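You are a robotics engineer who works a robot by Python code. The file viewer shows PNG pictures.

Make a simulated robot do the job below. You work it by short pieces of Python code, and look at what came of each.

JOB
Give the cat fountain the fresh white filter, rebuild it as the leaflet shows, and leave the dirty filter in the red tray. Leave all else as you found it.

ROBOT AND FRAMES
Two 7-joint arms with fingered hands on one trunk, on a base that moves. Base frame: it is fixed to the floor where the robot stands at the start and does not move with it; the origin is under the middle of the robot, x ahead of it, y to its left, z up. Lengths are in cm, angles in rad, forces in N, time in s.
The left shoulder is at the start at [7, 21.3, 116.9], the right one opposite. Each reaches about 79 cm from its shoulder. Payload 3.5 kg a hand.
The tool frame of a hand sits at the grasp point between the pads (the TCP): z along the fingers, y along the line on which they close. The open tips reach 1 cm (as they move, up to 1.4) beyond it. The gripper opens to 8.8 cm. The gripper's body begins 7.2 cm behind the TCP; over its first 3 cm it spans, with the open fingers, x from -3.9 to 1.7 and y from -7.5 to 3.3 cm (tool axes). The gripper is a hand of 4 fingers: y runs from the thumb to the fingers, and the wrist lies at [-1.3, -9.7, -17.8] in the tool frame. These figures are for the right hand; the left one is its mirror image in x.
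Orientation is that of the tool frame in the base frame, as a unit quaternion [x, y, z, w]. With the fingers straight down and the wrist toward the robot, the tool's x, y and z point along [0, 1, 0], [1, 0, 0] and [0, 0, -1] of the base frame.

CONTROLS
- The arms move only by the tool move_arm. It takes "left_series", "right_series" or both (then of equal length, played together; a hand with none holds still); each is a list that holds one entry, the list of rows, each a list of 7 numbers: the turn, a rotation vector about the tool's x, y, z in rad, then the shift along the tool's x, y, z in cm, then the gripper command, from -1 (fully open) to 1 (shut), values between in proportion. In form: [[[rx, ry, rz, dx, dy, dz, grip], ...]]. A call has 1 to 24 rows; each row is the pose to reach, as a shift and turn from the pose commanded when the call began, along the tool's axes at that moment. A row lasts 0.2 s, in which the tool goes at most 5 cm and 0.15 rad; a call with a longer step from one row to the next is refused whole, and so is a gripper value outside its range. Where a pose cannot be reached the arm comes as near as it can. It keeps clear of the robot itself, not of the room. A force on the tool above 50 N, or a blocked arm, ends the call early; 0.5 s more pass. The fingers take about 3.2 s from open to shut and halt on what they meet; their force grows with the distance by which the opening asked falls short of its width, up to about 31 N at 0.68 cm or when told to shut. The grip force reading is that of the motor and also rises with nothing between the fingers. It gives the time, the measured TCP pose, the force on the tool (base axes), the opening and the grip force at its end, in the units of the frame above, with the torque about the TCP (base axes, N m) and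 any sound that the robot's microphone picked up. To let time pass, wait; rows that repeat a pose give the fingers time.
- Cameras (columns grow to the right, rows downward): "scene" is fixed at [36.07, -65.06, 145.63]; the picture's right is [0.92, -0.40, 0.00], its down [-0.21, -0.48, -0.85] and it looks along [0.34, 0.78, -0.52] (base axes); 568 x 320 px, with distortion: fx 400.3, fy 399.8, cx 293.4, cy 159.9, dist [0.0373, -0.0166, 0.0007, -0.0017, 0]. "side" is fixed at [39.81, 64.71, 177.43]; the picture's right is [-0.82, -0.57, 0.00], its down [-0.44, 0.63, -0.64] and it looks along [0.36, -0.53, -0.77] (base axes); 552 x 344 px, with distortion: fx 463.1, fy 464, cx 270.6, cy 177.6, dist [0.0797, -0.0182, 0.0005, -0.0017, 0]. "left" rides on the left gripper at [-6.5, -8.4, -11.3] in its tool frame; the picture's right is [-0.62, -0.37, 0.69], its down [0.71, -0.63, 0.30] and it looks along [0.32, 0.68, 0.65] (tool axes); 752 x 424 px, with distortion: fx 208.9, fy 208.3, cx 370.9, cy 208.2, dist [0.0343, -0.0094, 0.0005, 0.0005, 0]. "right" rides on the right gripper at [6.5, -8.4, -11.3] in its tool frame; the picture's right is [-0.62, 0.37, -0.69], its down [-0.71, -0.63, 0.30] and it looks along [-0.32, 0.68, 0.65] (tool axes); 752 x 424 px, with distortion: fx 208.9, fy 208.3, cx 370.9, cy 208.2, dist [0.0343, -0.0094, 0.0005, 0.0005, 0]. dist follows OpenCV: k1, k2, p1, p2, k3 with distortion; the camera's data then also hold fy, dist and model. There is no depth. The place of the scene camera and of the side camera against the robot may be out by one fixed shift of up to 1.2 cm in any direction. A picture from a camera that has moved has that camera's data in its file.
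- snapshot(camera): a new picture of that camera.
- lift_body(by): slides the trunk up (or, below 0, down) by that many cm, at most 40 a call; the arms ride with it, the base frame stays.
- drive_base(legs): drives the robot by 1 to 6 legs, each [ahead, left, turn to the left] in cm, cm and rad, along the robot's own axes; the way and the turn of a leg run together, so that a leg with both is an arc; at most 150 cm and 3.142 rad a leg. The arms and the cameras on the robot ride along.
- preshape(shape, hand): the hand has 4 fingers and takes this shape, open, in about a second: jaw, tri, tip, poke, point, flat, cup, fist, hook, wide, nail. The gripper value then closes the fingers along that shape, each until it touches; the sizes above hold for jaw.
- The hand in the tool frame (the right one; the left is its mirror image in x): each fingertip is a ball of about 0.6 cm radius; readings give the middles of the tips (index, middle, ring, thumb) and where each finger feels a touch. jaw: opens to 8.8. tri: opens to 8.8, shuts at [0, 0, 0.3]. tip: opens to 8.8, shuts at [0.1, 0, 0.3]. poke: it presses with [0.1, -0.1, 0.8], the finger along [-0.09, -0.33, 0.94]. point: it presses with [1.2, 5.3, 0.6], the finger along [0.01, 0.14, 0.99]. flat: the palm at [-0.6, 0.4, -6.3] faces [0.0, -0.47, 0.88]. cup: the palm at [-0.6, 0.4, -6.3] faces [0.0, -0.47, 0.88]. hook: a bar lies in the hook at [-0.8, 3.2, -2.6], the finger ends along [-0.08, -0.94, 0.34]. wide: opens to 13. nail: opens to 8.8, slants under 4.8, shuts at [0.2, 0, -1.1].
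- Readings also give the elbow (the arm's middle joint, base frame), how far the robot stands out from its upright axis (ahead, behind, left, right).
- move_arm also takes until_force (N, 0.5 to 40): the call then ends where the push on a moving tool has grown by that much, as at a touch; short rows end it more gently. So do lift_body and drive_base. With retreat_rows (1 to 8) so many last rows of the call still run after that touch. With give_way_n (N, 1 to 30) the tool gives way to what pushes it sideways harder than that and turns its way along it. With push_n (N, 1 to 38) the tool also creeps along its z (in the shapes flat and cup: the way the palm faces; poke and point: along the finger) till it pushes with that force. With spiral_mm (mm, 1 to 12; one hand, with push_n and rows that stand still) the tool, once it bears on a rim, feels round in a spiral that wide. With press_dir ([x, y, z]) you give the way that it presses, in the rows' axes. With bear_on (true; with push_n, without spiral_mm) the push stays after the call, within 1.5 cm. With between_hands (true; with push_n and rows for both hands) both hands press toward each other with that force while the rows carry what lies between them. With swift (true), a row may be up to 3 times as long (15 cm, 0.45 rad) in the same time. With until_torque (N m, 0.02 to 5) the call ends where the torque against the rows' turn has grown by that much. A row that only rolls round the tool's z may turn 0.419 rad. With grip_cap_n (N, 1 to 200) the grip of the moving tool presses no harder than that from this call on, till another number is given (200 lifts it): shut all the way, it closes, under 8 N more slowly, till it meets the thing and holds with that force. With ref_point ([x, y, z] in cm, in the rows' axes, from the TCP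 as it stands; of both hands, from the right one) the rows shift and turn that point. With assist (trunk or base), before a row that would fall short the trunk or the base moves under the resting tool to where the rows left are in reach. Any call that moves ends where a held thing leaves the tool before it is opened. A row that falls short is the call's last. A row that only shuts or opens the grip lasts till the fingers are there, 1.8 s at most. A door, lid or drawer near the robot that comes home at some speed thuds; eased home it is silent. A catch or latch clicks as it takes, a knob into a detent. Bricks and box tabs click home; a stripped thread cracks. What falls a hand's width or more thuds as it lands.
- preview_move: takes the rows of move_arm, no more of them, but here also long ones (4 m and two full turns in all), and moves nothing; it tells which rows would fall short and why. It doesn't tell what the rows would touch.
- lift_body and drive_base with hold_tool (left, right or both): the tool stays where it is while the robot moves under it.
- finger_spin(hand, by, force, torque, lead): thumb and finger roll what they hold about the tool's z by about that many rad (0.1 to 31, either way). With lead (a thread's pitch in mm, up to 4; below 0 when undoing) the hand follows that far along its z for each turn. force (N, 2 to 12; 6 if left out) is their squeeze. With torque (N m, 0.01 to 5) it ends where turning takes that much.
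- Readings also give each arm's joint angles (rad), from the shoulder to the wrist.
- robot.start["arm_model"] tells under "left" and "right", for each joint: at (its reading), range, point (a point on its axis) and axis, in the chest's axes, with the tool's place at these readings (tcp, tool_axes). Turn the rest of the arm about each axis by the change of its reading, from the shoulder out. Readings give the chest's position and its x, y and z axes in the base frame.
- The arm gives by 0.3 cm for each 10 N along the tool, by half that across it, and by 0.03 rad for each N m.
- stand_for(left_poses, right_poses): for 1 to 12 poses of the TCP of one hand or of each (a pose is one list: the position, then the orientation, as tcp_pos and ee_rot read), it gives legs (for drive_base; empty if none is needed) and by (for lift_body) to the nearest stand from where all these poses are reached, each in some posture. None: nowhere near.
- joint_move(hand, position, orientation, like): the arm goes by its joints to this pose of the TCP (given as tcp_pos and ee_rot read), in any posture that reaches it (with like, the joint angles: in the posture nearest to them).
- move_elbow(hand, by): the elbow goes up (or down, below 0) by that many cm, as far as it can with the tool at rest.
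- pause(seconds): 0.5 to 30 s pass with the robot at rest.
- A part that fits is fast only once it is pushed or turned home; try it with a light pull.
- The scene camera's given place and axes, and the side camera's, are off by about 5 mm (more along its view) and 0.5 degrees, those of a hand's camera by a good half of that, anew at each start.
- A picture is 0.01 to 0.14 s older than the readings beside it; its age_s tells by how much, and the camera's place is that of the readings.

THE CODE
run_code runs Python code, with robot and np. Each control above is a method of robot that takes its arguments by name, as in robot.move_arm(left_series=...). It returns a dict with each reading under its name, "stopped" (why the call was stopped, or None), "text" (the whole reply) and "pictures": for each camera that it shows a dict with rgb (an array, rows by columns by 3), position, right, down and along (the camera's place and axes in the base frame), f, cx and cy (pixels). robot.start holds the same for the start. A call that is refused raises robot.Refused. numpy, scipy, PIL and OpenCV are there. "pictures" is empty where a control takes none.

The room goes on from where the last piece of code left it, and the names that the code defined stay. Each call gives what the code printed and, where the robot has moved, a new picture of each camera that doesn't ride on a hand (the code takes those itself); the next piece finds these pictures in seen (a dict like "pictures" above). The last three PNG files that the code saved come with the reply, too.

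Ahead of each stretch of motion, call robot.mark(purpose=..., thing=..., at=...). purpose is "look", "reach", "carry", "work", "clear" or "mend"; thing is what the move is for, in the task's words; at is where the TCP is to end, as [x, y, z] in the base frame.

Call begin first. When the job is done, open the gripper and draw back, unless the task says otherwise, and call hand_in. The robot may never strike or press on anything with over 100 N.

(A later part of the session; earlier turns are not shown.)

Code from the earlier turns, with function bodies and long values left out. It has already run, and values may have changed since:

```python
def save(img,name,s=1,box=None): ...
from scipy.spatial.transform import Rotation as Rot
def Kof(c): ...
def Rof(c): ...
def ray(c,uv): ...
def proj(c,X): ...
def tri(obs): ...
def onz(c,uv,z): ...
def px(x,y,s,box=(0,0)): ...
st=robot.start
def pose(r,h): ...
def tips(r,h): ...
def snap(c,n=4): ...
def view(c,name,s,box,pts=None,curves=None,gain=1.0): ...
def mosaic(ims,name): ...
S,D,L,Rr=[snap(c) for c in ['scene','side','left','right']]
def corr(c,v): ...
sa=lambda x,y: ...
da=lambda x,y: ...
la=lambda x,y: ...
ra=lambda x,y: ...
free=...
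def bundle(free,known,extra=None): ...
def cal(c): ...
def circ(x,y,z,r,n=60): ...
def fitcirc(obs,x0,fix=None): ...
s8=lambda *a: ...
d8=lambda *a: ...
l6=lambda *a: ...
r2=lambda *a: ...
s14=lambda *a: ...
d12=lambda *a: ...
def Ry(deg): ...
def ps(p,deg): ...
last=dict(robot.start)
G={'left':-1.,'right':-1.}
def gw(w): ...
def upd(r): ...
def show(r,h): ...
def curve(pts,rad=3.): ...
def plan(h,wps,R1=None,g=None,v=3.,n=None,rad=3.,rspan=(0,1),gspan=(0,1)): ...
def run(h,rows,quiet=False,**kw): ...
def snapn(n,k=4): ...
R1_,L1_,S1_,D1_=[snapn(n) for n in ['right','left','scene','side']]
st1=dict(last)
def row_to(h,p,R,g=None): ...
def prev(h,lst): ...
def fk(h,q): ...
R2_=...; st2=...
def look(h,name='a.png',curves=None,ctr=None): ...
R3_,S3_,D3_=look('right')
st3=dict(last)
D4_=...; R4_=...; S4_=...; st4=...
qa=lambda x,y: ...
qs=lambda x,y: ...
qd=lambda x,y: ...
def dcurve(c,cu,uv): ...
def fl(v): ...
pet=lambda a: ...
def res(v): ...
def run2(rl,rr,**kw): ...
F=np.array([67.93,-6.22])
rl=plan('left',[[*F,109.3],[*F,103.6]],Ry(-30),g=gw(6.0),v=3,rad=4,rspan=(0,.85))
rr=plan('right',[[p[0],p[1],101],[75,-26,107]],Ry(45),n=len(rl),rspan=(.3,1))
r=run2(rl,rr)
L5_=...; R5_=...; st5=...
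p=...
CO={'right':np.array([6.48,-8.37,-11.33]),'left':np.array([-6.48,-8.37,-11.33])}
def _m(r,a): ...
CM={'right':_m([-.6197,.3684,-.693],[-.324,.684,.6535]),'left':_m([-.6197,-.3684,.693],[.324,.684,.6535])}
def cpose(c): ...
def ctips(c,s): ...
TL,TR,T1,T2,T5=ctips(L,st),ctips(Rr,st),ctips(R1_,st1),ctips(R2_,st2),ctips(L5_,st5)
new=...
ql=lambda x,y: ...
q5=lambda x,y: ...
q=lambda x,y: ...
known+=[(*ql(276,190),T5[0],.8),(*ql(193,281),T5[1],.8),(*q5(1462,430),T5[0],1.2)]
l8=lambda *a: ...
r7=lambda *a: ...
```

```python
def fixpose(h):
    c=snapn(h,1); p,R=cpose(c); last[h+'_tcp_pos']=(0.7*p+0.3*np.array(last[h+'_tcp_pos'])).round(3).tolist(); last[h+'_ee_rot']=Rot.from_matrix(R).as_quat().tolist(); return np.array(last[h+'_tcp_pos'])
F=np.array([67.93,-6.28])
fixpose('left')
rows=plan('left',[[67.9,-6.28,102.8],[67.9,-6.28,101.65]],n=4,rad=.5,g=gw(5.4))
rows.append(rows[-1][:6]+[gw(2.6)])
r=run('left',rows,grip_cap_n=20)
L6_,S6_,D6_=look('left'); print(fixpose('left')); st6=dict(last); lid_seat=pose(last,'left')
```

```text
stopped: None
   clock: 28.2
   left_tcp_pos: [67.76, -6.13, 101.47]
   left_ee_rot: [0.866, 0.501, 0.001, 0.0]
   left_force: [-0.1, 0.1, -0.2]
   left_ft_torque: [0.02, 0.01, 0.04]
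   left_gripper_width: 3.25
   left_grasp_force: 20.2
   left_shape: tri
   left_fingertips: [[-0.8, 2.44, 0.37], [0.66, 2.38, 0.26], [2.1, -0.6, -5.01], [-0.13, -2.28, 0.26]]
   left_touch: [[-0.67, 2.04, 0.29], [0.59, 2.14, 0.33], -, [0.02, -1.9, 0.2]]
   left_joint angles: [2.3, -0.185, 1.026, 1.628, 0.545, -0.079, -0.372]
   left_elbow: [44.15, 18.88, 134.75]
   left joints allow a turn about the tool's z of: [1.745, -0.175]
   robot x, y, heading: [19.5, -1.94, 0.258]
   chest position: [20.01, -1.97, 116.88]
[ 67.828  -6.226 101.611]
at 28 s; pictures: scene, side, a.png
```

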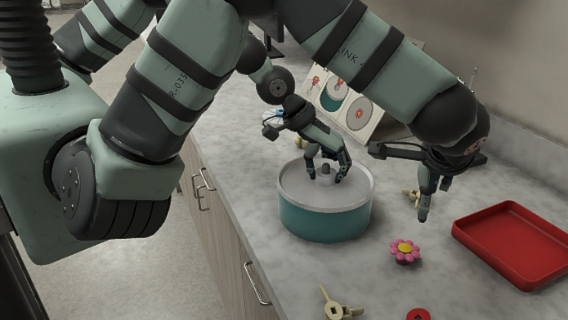

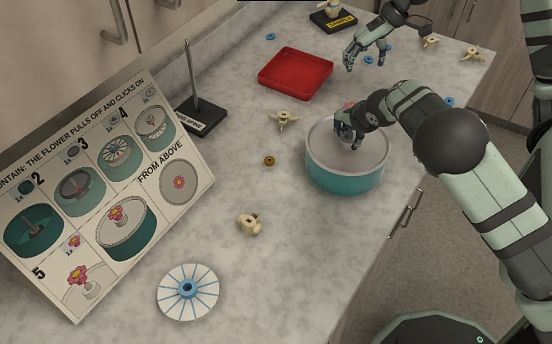

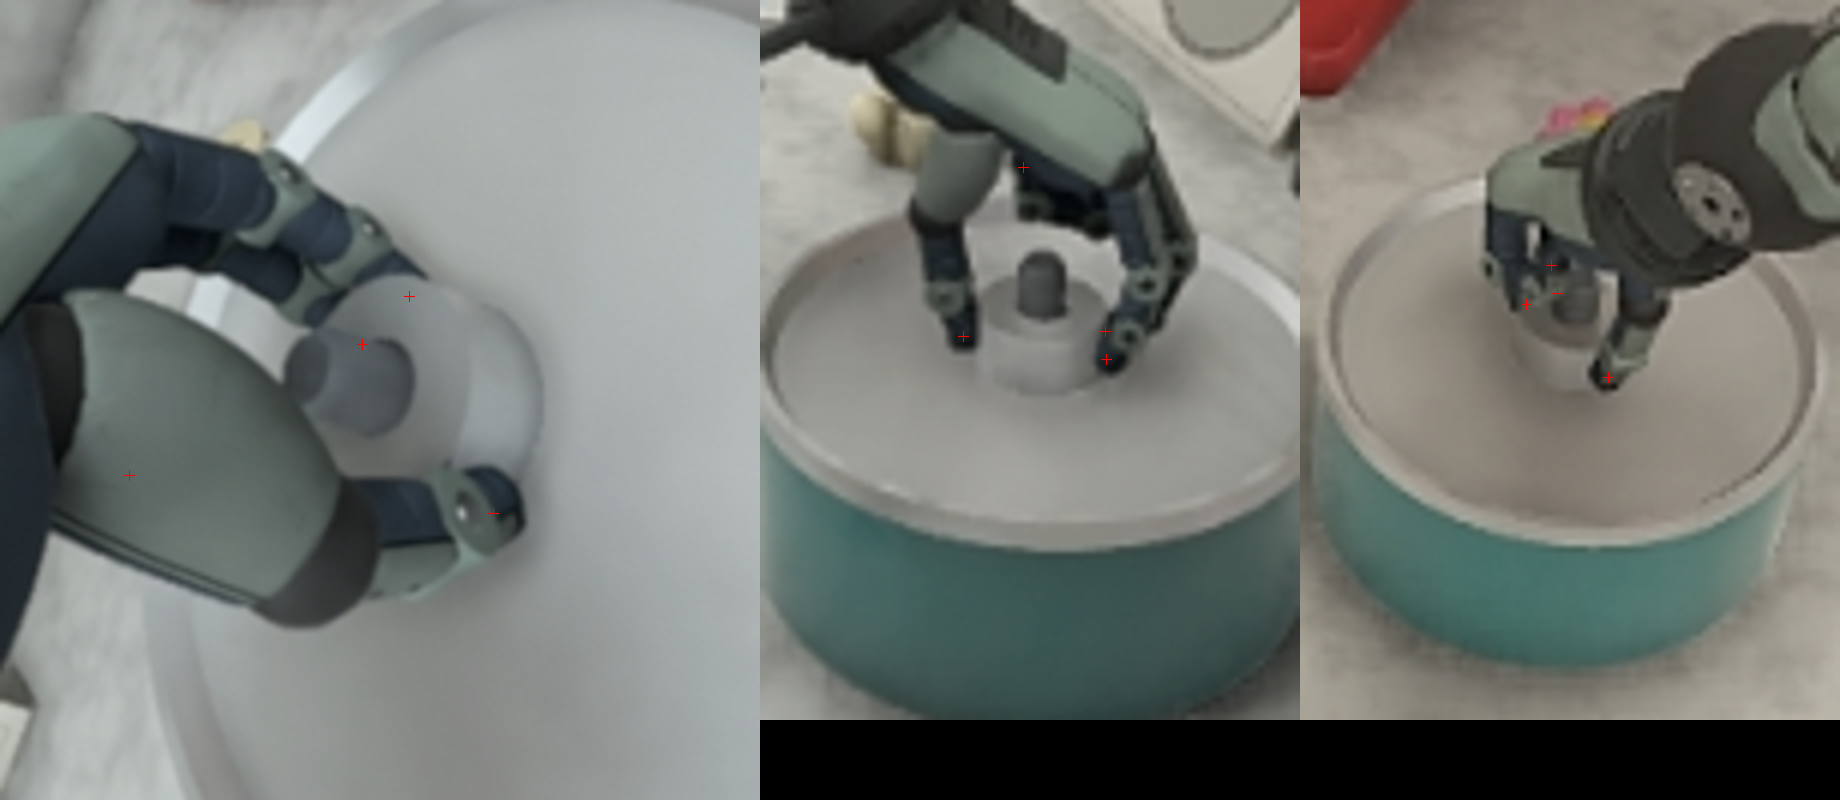

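```python
LP=np.array([61.5,18.5])
robot.mark(purpose='carry',thing='lid',at=[*LP,94])
p,_=pose(last,'left')
r=run('left',plan('left',[p+[0,0,6.5]],n=9))
L7_,S7_,D7_=look('left'); R7_=snapn('right'); print(fixpose('left'))
view(cal(R7_),'b.png',3,(0,0,400,250))
```

```text
stopped: None
   clock: 30.4
   left_tcp_pos: [67.92, -6.24, 108.05]
   left_ee_rot: [0.866, 0.5, 0.001, 0.0]
   left_force: [0.6, -0.1, -1.7]
   left_ft_torque: [-0.01, -0.03, -0.01]
   left_gripper_width: 3.2
   left_grasp_force: 19.8
   left_shape: tri
   left_fingertips: [[-0.81, 2.24, 0.29], [0.66, 2.38, 0.26], [2.09, -0.4, -5.61], [0.06, -2.39, 0.17]]
   left_touch: [[-0.73, 1.97, 0.27], [0.58, 2.15, 0.34], -, [-0.02, -1.97, 0.12]]
   left_joint angles: [2.405, -0.143, 1.101, 1.571, 0.602, -0.239, -0.391]
   left_elbow: [42.23, 19.07, 137.37]
   left joints allow a turn about the tool's z of: [1.571, -0.349]
   robot x, y, heading: [19.5, -1.94, 0.258]
   chest position: [20.02, -1.97, 116.91]
[ 67.937  -6.27  108.131]
at 30 s; pictures: scene, side, a.png, b.png
```

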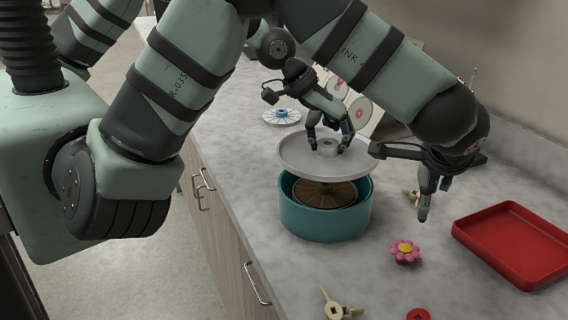

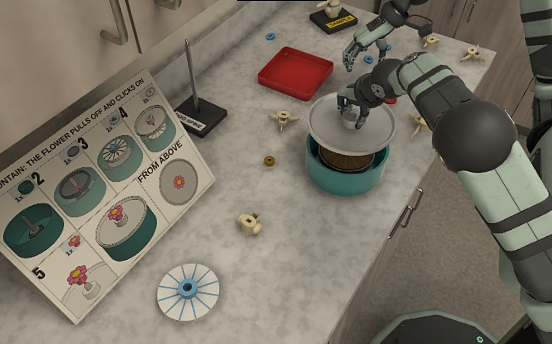

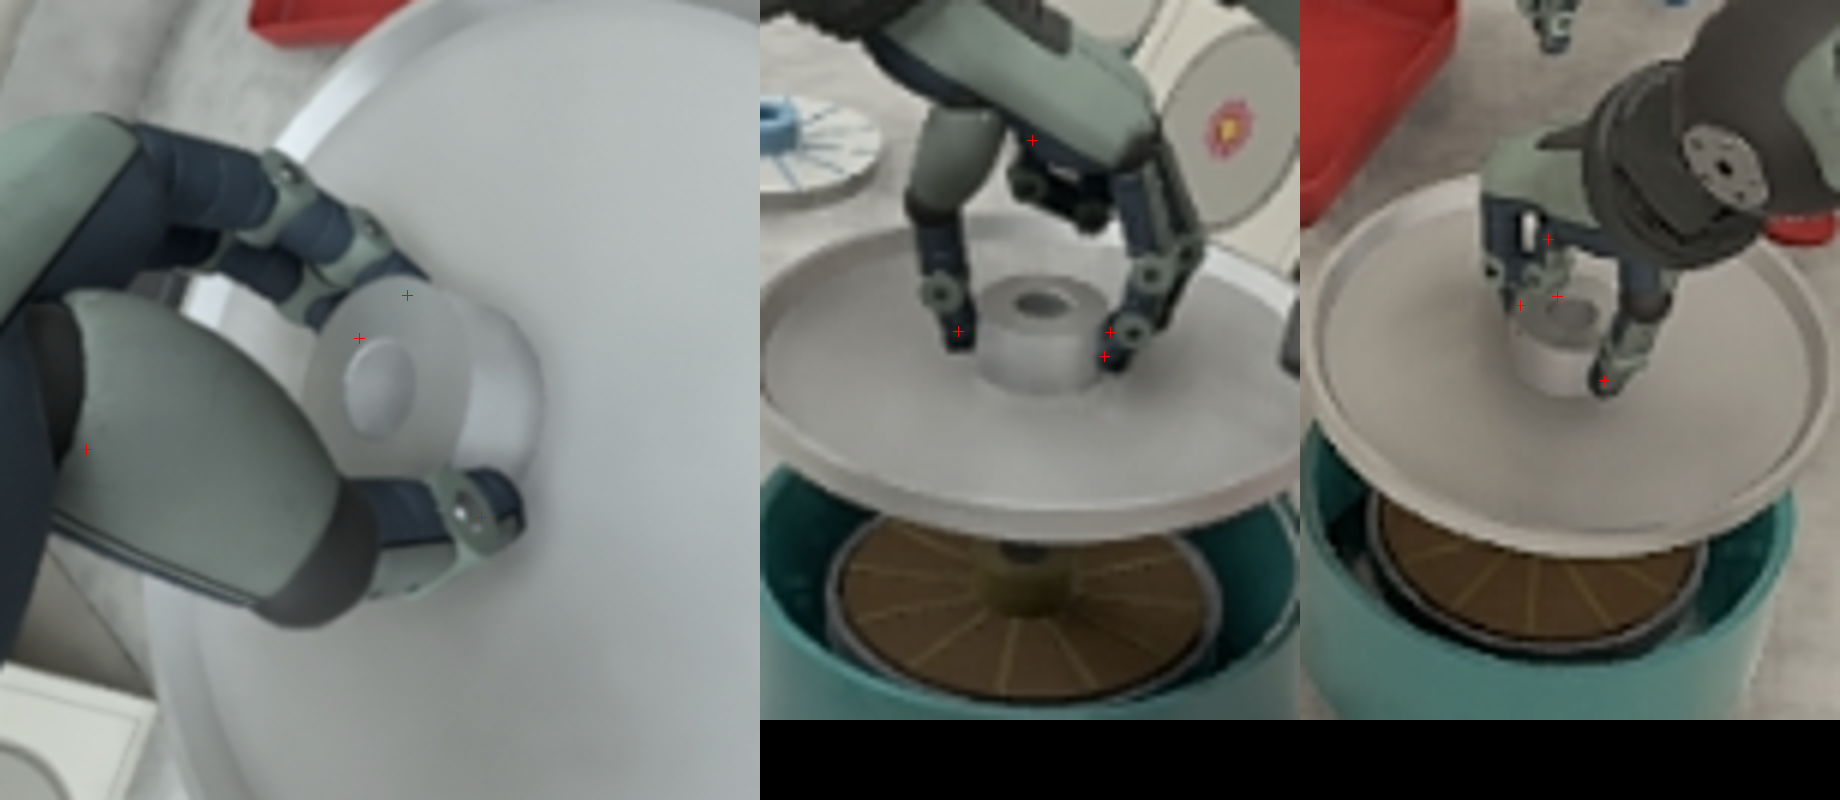

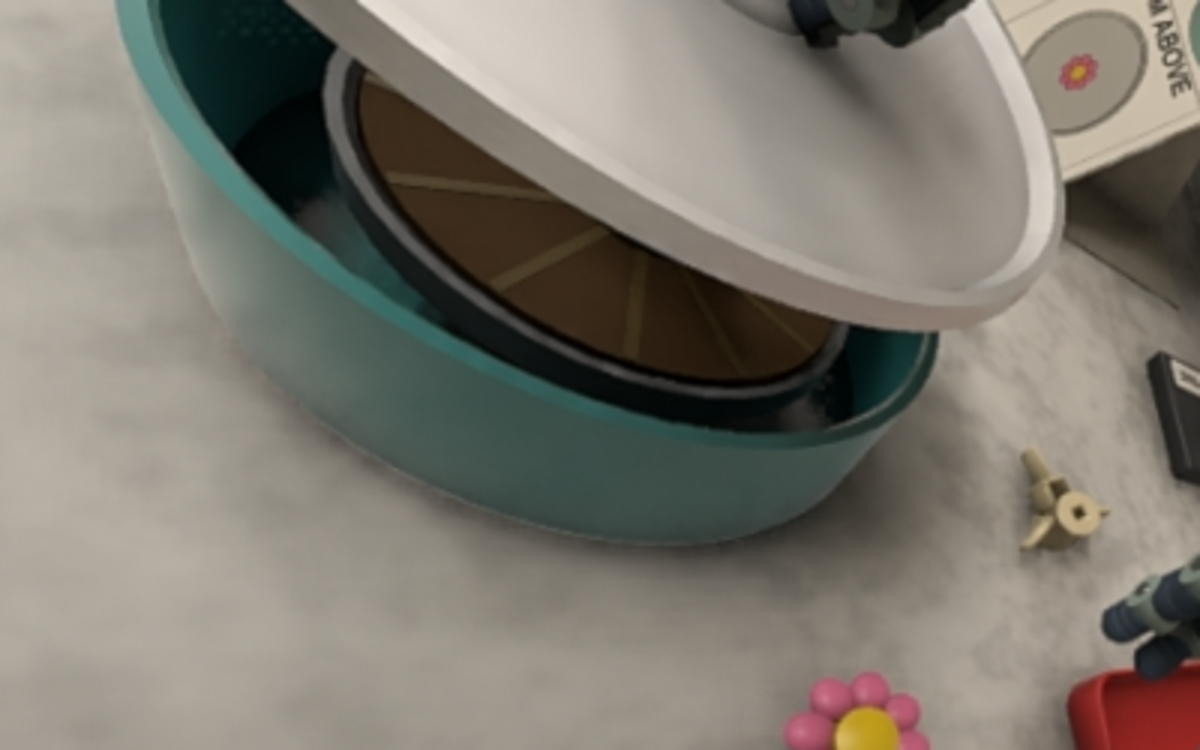

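```python
LP=np.array([61.3,18.0])
p,_=pose(last,'left')
rows=plan('left',[[*LP,108.1],[*LP,95.2]],Ry(-20),v=3,rad=6)
pv=robot.preview_move(left_series=[rows]); print(len(rows),pv['text'])
if 'every row' in pv['text']:
    r=run('left',rows,quiet=True)
    L8_,S8_,D8_=look('left'); R8_=snapn('right'); print(fixpose('left'))
    mosaic([view(cal(R8_),None,4,(80,0,320,170),gain=1.5),view(cal(S8_),None,8,(275,145,380,225),gain=1.5)],'b.png')
    view(cal(D8_),'c.png',10,(300,110,395,200),gain=1.5)
```

```text
17 every row is in reach
left fingertips at the last pose, as now bent (base frame): [[63.2, 16.5, 94.8], [63.8, 17.9, 94.8], [61.7, 20.2, 100.8], [59.2, 18.9, 95.0]]
None [61.43, 17.93, 95.08] [0.0, 0.1, -2.0] 3.2 20.3 []
[61.366 17.976 95.148]
at 34 s; pictures: scene, side, a.png, b.png, c.png
```

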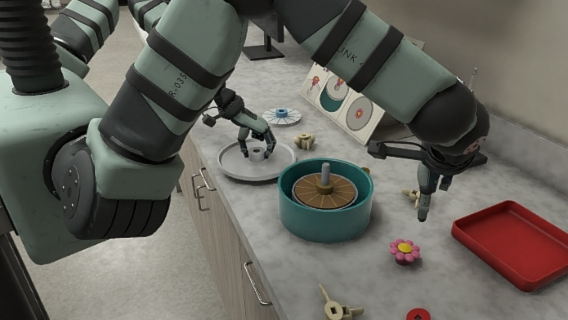

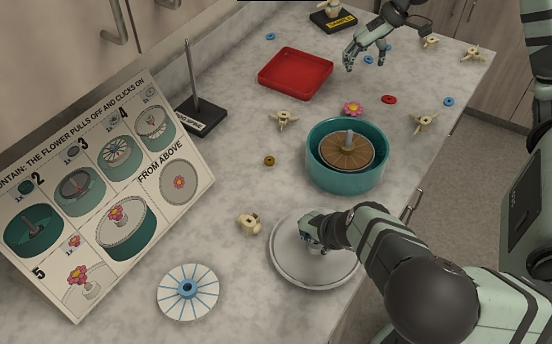

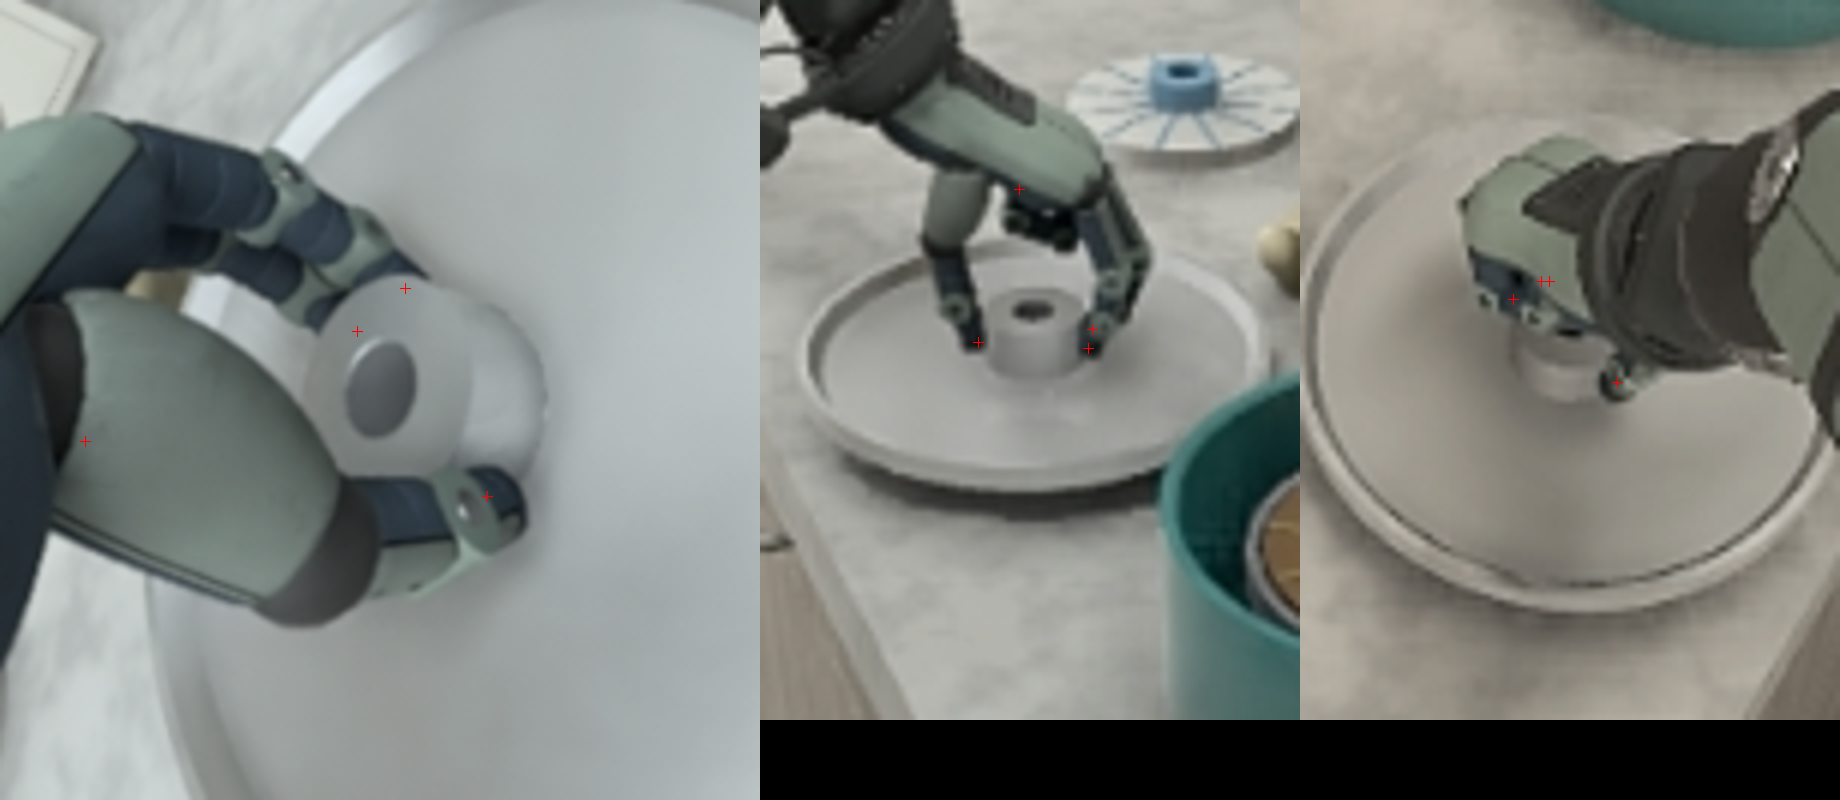

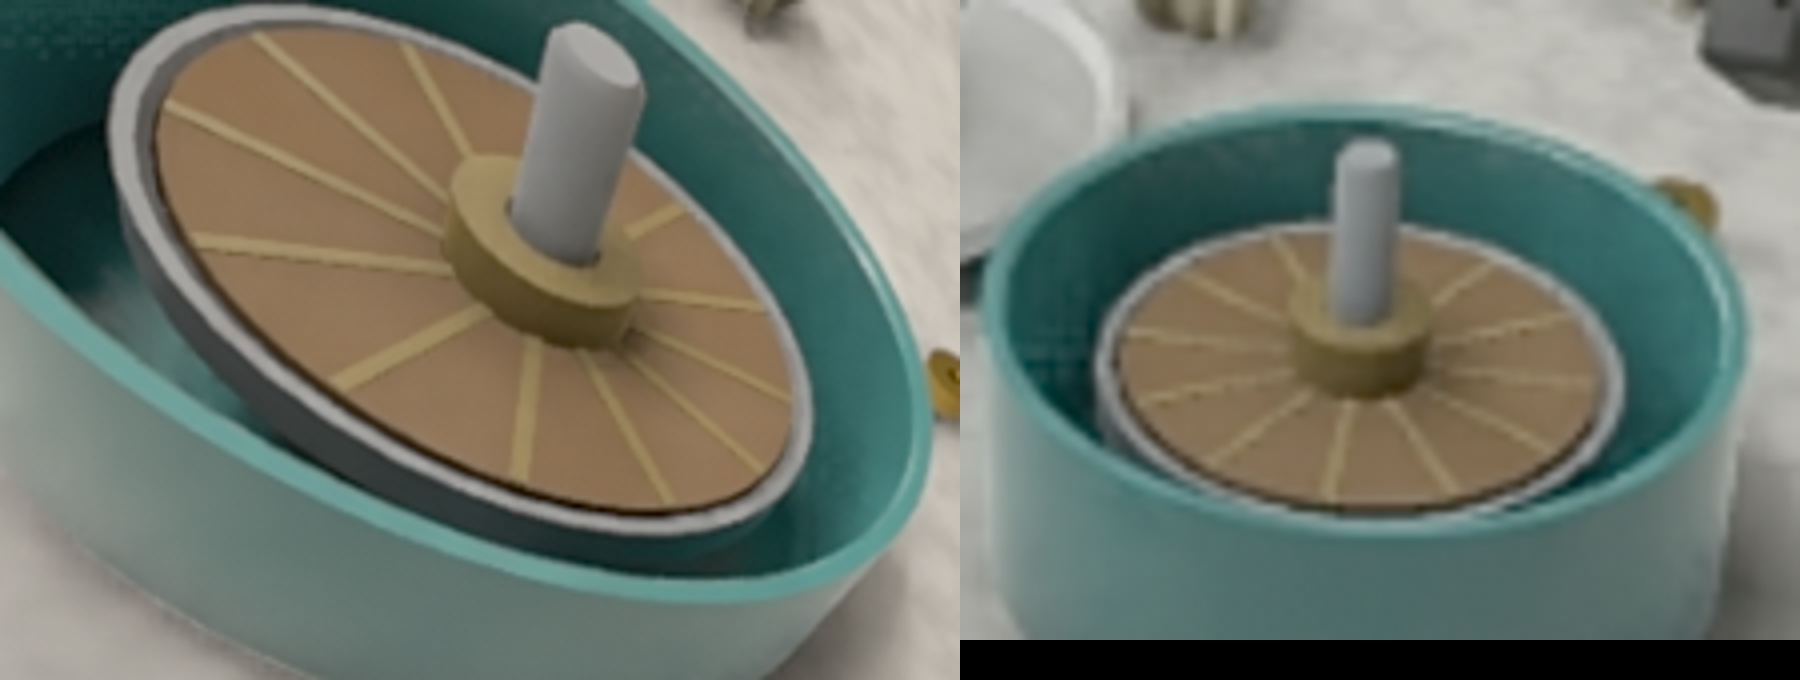

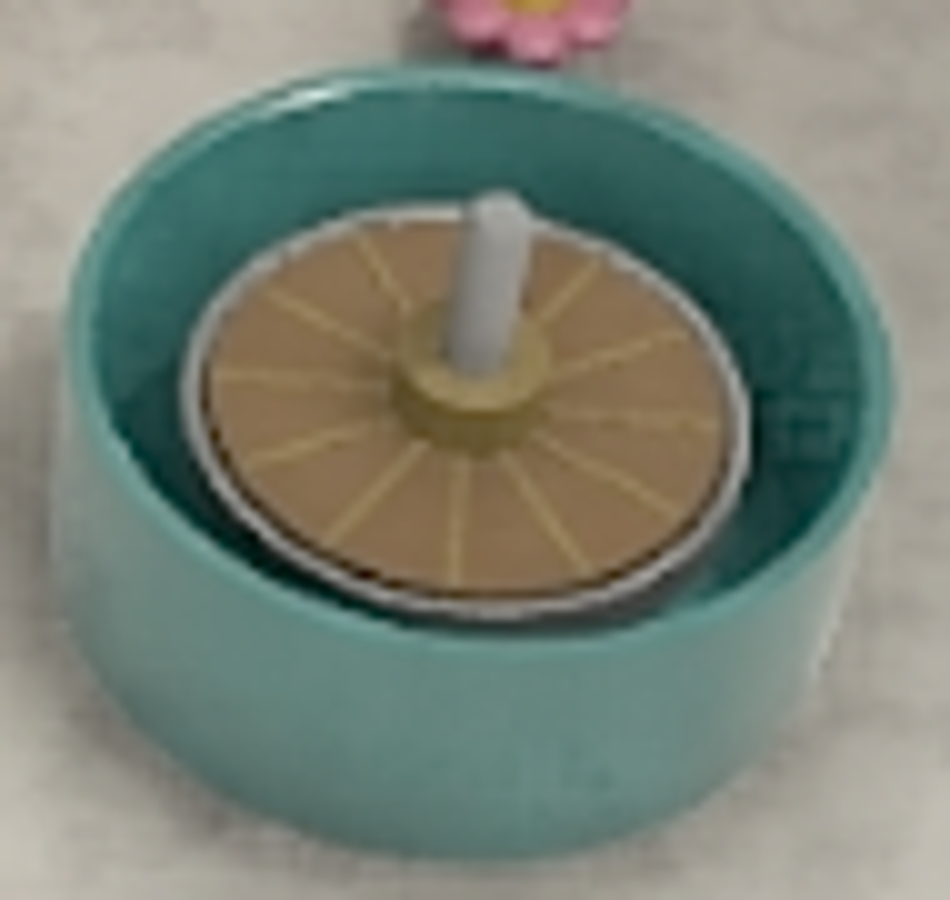

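```python
g=G['left']
r=run('left',[[0,0,0,0,0,z,g] for z in [.35,.65,.85,1.0,1.15,1.3,1.45,1.6,1.75]],until_force=3.5)
print(fixpose('left')); lid_park=pose(last,'left'); L9_=snapn('left')
ra_=lambda *a:[(cal(R8_),px(x,y,4,(80,0))) for x,y in a]; sa_=lambda *a:[(cal(S8_),px(x-960,y,8,(275,145))) for x,y in a]; da_=lambda *a:[(cal(D8_),px(x,y,10,(300,110))) for x,y in a]
print('filter top',fitcirc(ra_((160,105),(190,243),(335,388),(520,485),(675,508),(765,478),(255,30))+sa_((1125,330),(1145,405),(1210,465),(1330,502),(1460,497),(1558,452),(1597,382))+da_((212,375),(245,465),(328,542),(455,590),(598,577),(690,520),(725,425)),[67.9,-6.3,98,6]))
print('hub top',fitcirc(ra_((451,190),(480,245),(540,292),(605,308),(640,280),(485,153))+sa_((1290,300),(1360,345),(1432,305))+da_((400,350),(475,410),(552,358)),[67.9,-6.3,99.6,1.8]))
print('hub bottom',fitcirc(ra_((442,240),(475,295),(535,338),(595,348),(628,330))+sa_((1355,400),(1300,378),(1415,382))+da_((470,457),(410,432),(530,435)),[67.9,-6.3,98,1.8]))
print('bowl rim',fitcirc(ra_((200,420),(450,555),(700,604),(880,545),(932,410),(830,170))+sa_((1370,545),(1090,465),(982,300),(1640,465),(1748,330),(1370,100))+da_((62,310),(240,570),(520,665),(790,570),(897,380),(440,62),(760,170)),[67.9,-6.3,100,9.3]))
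print('tube',tri(ra_((598,58))+sa_((1368,153))+da_((499,212))))
print('flower',tri([(cal(R5_),px(578,493,2)),(cal(S8_),(404.5,246.5)),(cal(D8_),(352.3,108))]))
```

```text
stopped: stopped in row 6 (left hand): the force on the tool changed by as much as was asked; the commanded pose now lies on the row's line, as far along as the tool got
   clock: 36.0
   left_tcp_pos: [61.39, 18.07, 94.43]
   left_ee_rot: [0.82, 0.572, -0.003, 0.0]
   left_force: [-0.7, 0.2, 0.5]
   left_ft_torque: [-0.02, 0.0, 0.01]
   left_gripper_width: 3.2
   left_grasp_force: 20.2
   left_shape: tri
   left_fingertips: [[-0.81, 2.24, 0.29], [0.66, 2.38, 0.26], [2.09, -0.4, -5.61], [-0.13, -2.3, 0.26]]
   left_touch: [[-0.65, 2.05, 0.21], [0.59, 2.11, 0.34], -, [0.04, -1.84, 0.22]]
   left_joint angles: [2.251, 0.525, 0.723, 2.185, 0.469, 0.271, -0.705]
   left_elbow: [38.48, 38.74, 131.99]
   left joints allow a turn about the tool's z of: [2.967, -2.443]
   robot x, y, heading: [19.5, -1.94, 0.258]
   chest position: [19.85, -1.99, 116.78]
   stopped in row 6 (left hand): the force on the tool changed by as much as was asked; the commanded pose now lies on the row's line, as far along as the tool got
[61.311 18.15  94.393]
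filter top (array([67.94, -6.34, 98.37,  6.03]), array([-0.1,  0.1, -0.3,  0.2,  0. ,  0.6,  0.1,  0.1, -0.9, -0.2,  0.1,
        0.2, -0.1, -0.8, -0.2, -0.6, -0.2,  0.6,  0.6,  0.5, -0.4]))
hub top (array([67.91, -6.27, 99.8 ,  1.81]), array([-0.5, -0. ,  0.7,  0.3, -0.3,  0.7, -0.1, -0.6, -0.1, -0.3,  0.2,
       -0.3]))
hub bottom (array([67.96, -6.2 , 98.31,  1.84]), array([-0. , -0.2,  0.4, -0.3,  0.2,  0.3,  0. , -0.3,  0.2, -0.3,  0.1]))
bowl rim (array([ 67.97,  -6.19, 100.18,   9.54]), array([-1.7,  1.7,  1.4, -1. , -0.4,  2.2,  1.7,  0.9, -0.3, -1.3, -0.4,
       -0.1, -0.1, -1.3,  0.8, -0.6,  0.3, -0.3, -0.8]))
tube (array([ 67.93,  -6.25, 104.29]), [[0.3, -0.3], [0.0, 0.1], [0.1, 0.1]])
flower (array([ 75.08, -23.61,  94.9 ]), [[0.1, -1.6], [-0.2, 1.1], [-0.0, -0.6]])
at 36 s; pictures: scene, side
```

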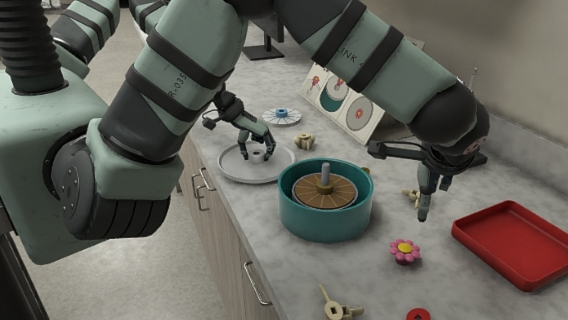

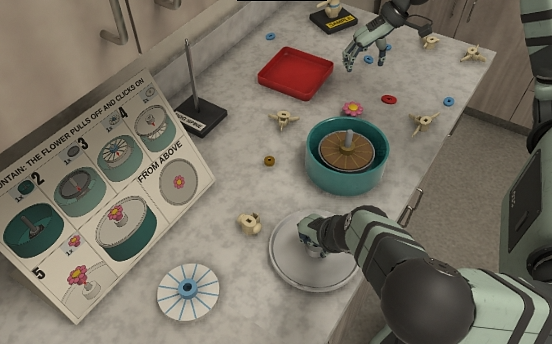

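```python
robot.mark(purpose='clear',thing='lid',at=[61.3,18.1,101])
run('left',[[0,0,0,0,0,0,gw(5.5)]],quiet=True)
p=fixpose('left'); L10_=snapn('left'); fixpose('right')
FF=np.array([76.92,40.33])
robot.mark(purpose='reach',thing='dirty filter',at=[*F,99.5])
rl=plan('left',[[p[0],p[1],102.5],[*FF,102.5],[*FF,97.5]],Ry(5),g=gw(5.5),v=3,rad=[4,4],rspan=(.12,.9))
rr=plan('right',[[*F,108.3],[*F,101.6]],Ry(50),g=gw(5.5),n=len(rl),rad=2.5)
r=run2(rl,rr)
if r:
    R11_,S11_,D11_=look('right',curves=[circ(*F,98.35,1.8,30),circ(*F,99.8,1.8,30)])
    L11_,_,_=look('left','b.png',curves=[circ(*FF,93.35,6,60),circ(*FF,94.85,1.8,30)]); st11=dict(last)
    view(cal(L11_),'c.png',6,(320,160,500,340),gain=1.1)
```

```text
None [61.2, 18.08, 94.3] [0.2, -0.2, -0.3] 5.49 0.1 []
None clock: 41.9
left_tcp_pos: [77.09, 40.28, 97.25]
left_ee_rot: [0.678, 0.735, 0.0, -0.002]
left_force: [0.0, 0.4, -0.5]
left_ft_torque: [0.01, 0.04, 0.02]
left_gripper_width: 5.49
left_grasp_force: 0.1
left_shape: tri
left_fingertips: [[-0.71, 3.28, 0.25], [0.87, 3.43, 0.3], [2.08, -0.63, -4.62], [-0.08, -3.37, 0.35]]
left_joint angles: [2.091, 0.499, 0.599, 1.269, 0.459, -0.218, -0.787]
left_elbow: [41.2, 39.23, 127.79]
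right_tcp_pos: [67.97, -6.12, 101.57]
right_ee_rot: [0.344, 0.939, -0.001, 0.002]
right_force: [0.7, 0.3, -0.5]
right_ft_torque: [0.0, 0.0, 0.0]
right_gripper_width: 5.46
right_grasp_force: 0.0
right_shape: tri
right_fingertips: [[0.67, 3.39, 0.33], [-0.69, 3.41, 0.28], [-2.1, -0.57, -4.72], [-0.05, -3.56, 0.15]]
right_joint angles: [2.679, -0.204, -0.382, 2.213, -0.775, 0.019, -0.574]
right_elbow: [45.26, -12.07, 141.89]
left joints allow a turn about the tool's z of: [1.047, -1.222]
right joints allow a turn about the tool's z of: [0.175, -2.793]
trunk travel left (down, up): [-73.1, 10.9]
robot x, y, heading: [19.5, -1.94, 0.258]
stands out: [72.6, 26.5, 41.5, 30.3]
chest position: [19.92, -1.74, 116.86]
chest axes: [[0.9657, 0.2596, -0.0035], [-0.2596, 0.9657, -0.0006], [0.0032, 0.0015, 1.0]]
at 42 s; pictures: scene, side, a.png, b.png, c.png
```

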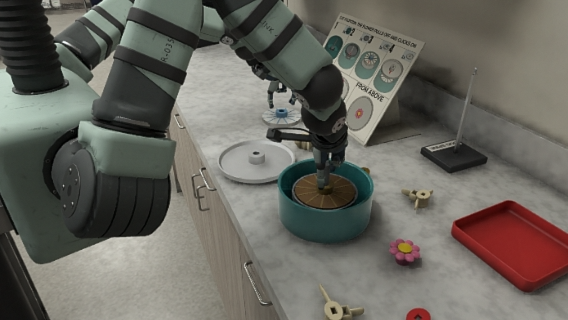

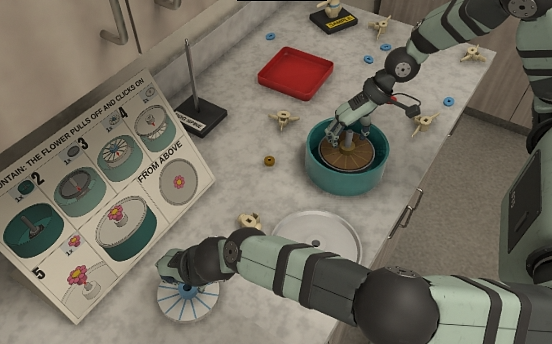

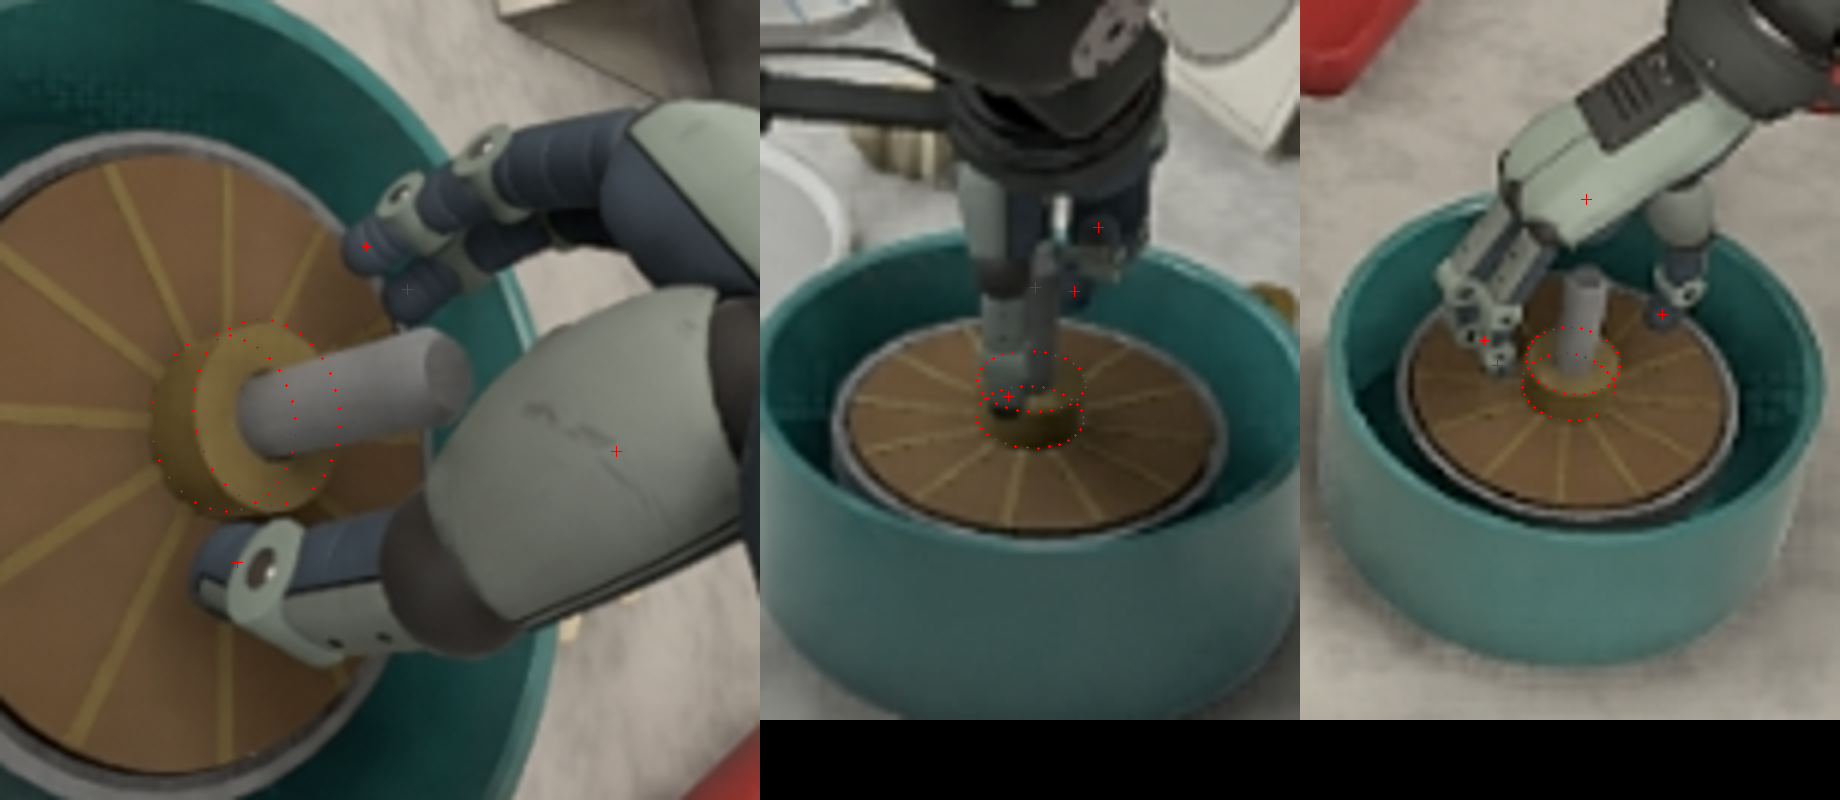

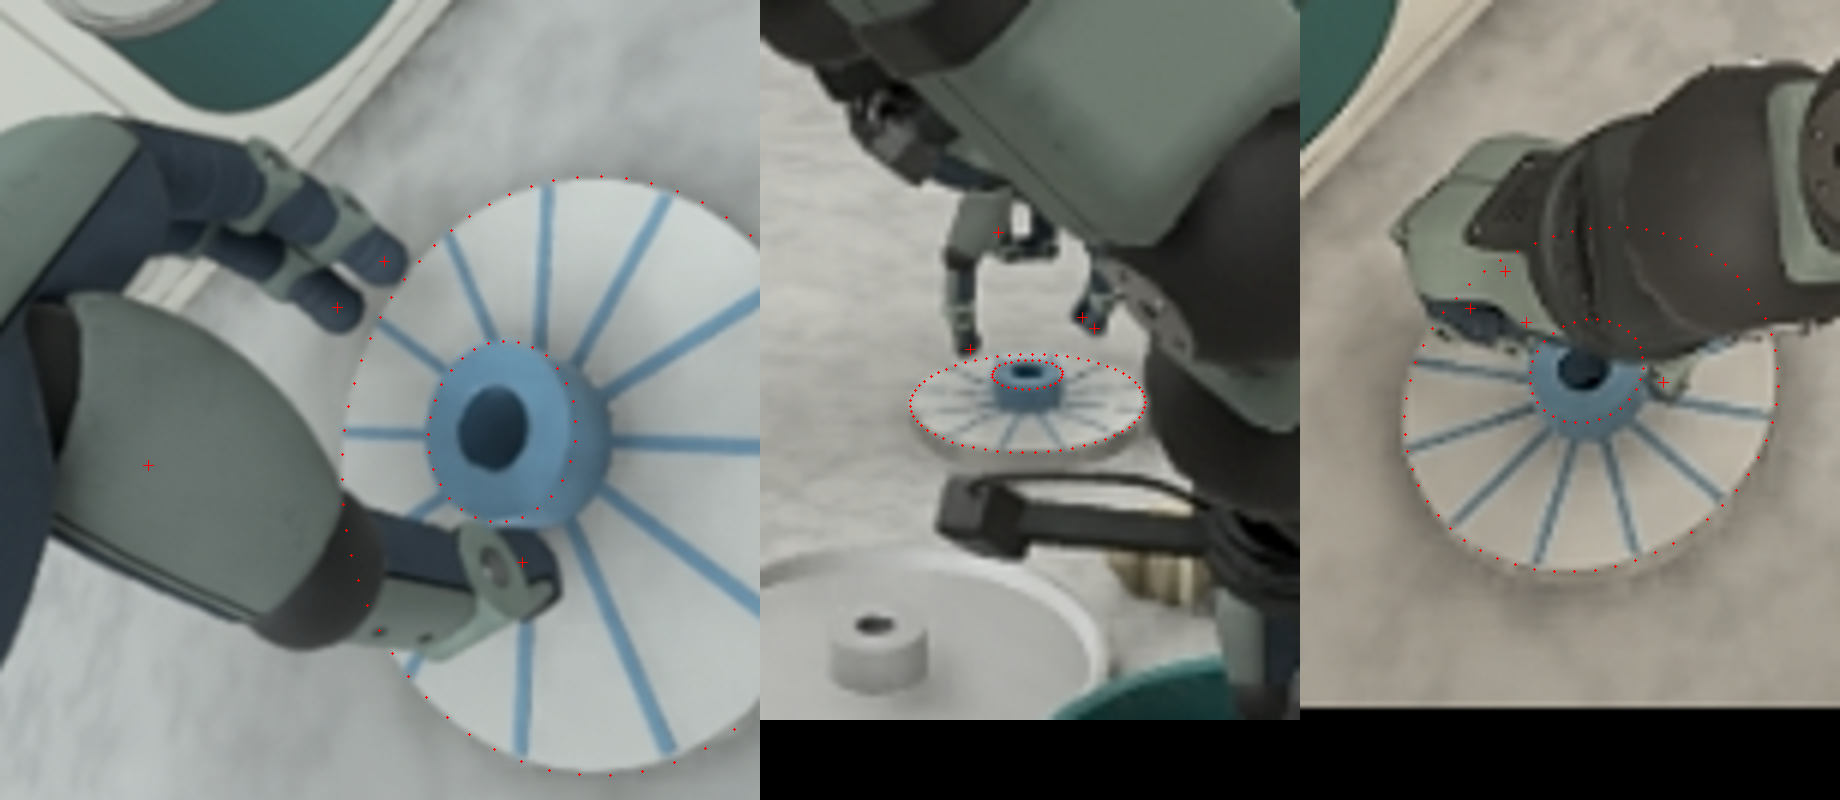

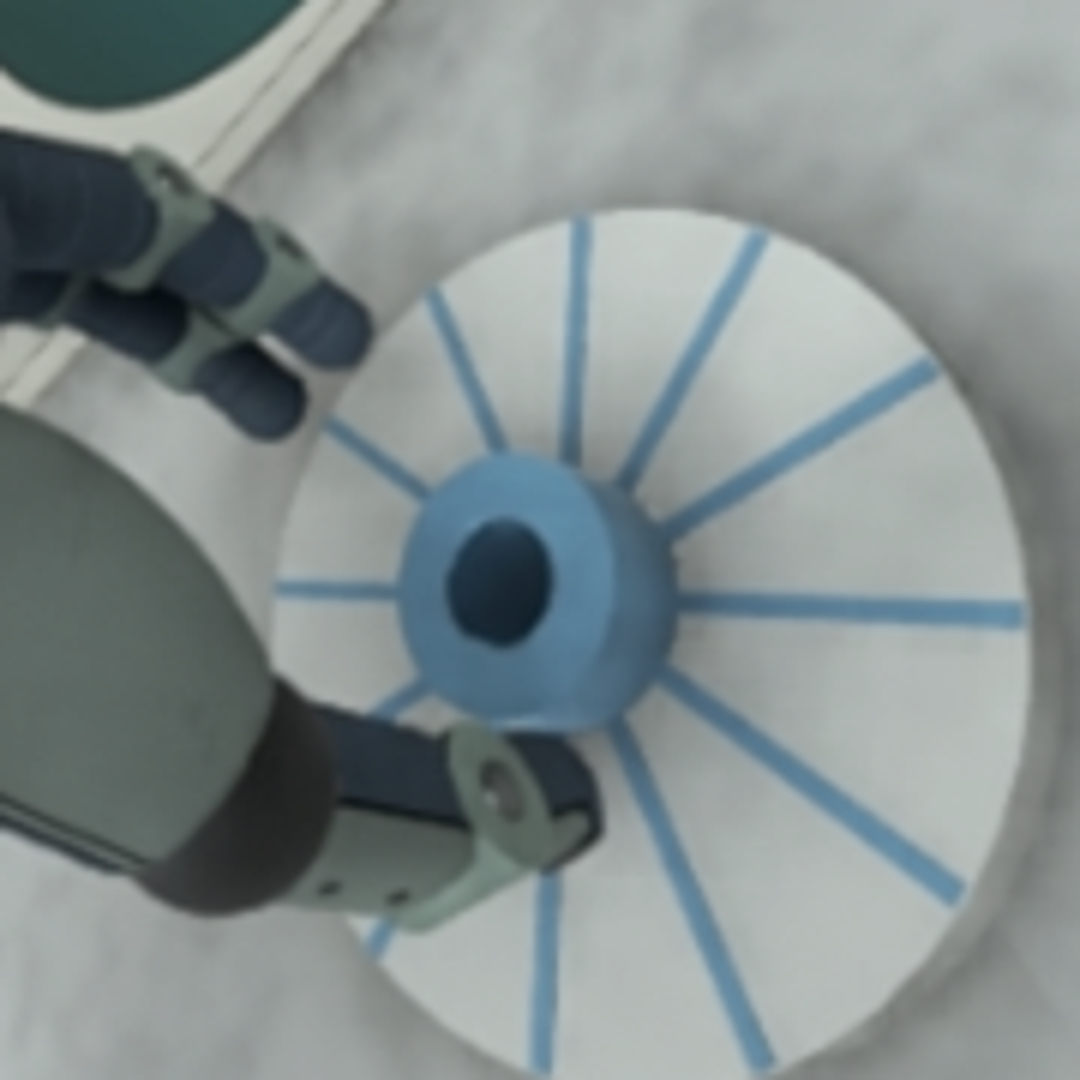

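```python
fixpose('right')
prev('right',[([*F,99.47],50),([*F,104],50),([*F,108.5],50),([95.8,-29,104],-5),([95.8,-29,95],-5)])
rows=plan('right',[[67.91,-6.29,100.7],[67.91,-6.29,99.48]],n=4,rad=.5,g=gw(4.8))
rows.append(rows[-1][:6]+[gw(2.0)])
r=run('right',rows,grip_cap_n=15)
R12_,S12_,D12_=look('right'); print(fixpose('right')); st12=dict(last)
```

```text
every row is in reach
right fingertips at the last pose, as now bent (base frame): [[99.3, -28.5, 94.5], [99.2, -29.9, 94.5], [95.1, -31.0, 99.5], [92.4, -28.6, 94.6]]
stopped: None
   clock: 44.3
   right_tcp_pos: [67.83, -6.23, 99.44]
   right_ee_rot: [0.344, 0.939, -0.001, 0.002]
   right_force: [0.5, -0.6, 0.7]
   right_ft_torque: [0.01, 0.0, 0.03]
   right_gripper_width: 2.93
   right_grasp_force: 15.7
   right_shape: tri
   right_fingertips: [[0.78, 2.01, 0.33], [-0.71, 2.06, 0.29], [-2.08, -0.62, -5.17], [-0.02, -2.06, 0.22]]
   right_touch: [[0.57, 1.68, 0.34], [-0.65, 1.81, 0.24], -, [0.01, -1.73, 0.23]]
   right_joint angles: [2.618, -0.188, -0.375, 2.222, -0.768, 0.082, -0.613]
   right_elbow: [47.22, -12.16, 140.89]
   right joints allow a turn about the tool's z of: [0.175, -2.967]
   robot x, y, heading: [19.5, -1.94, 0.258]
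   chest position: [19.93, -1.74, 116.86]
[67.927 -6.382 99.48 ]
at 44 s; pictures: scene, side, a.png
```

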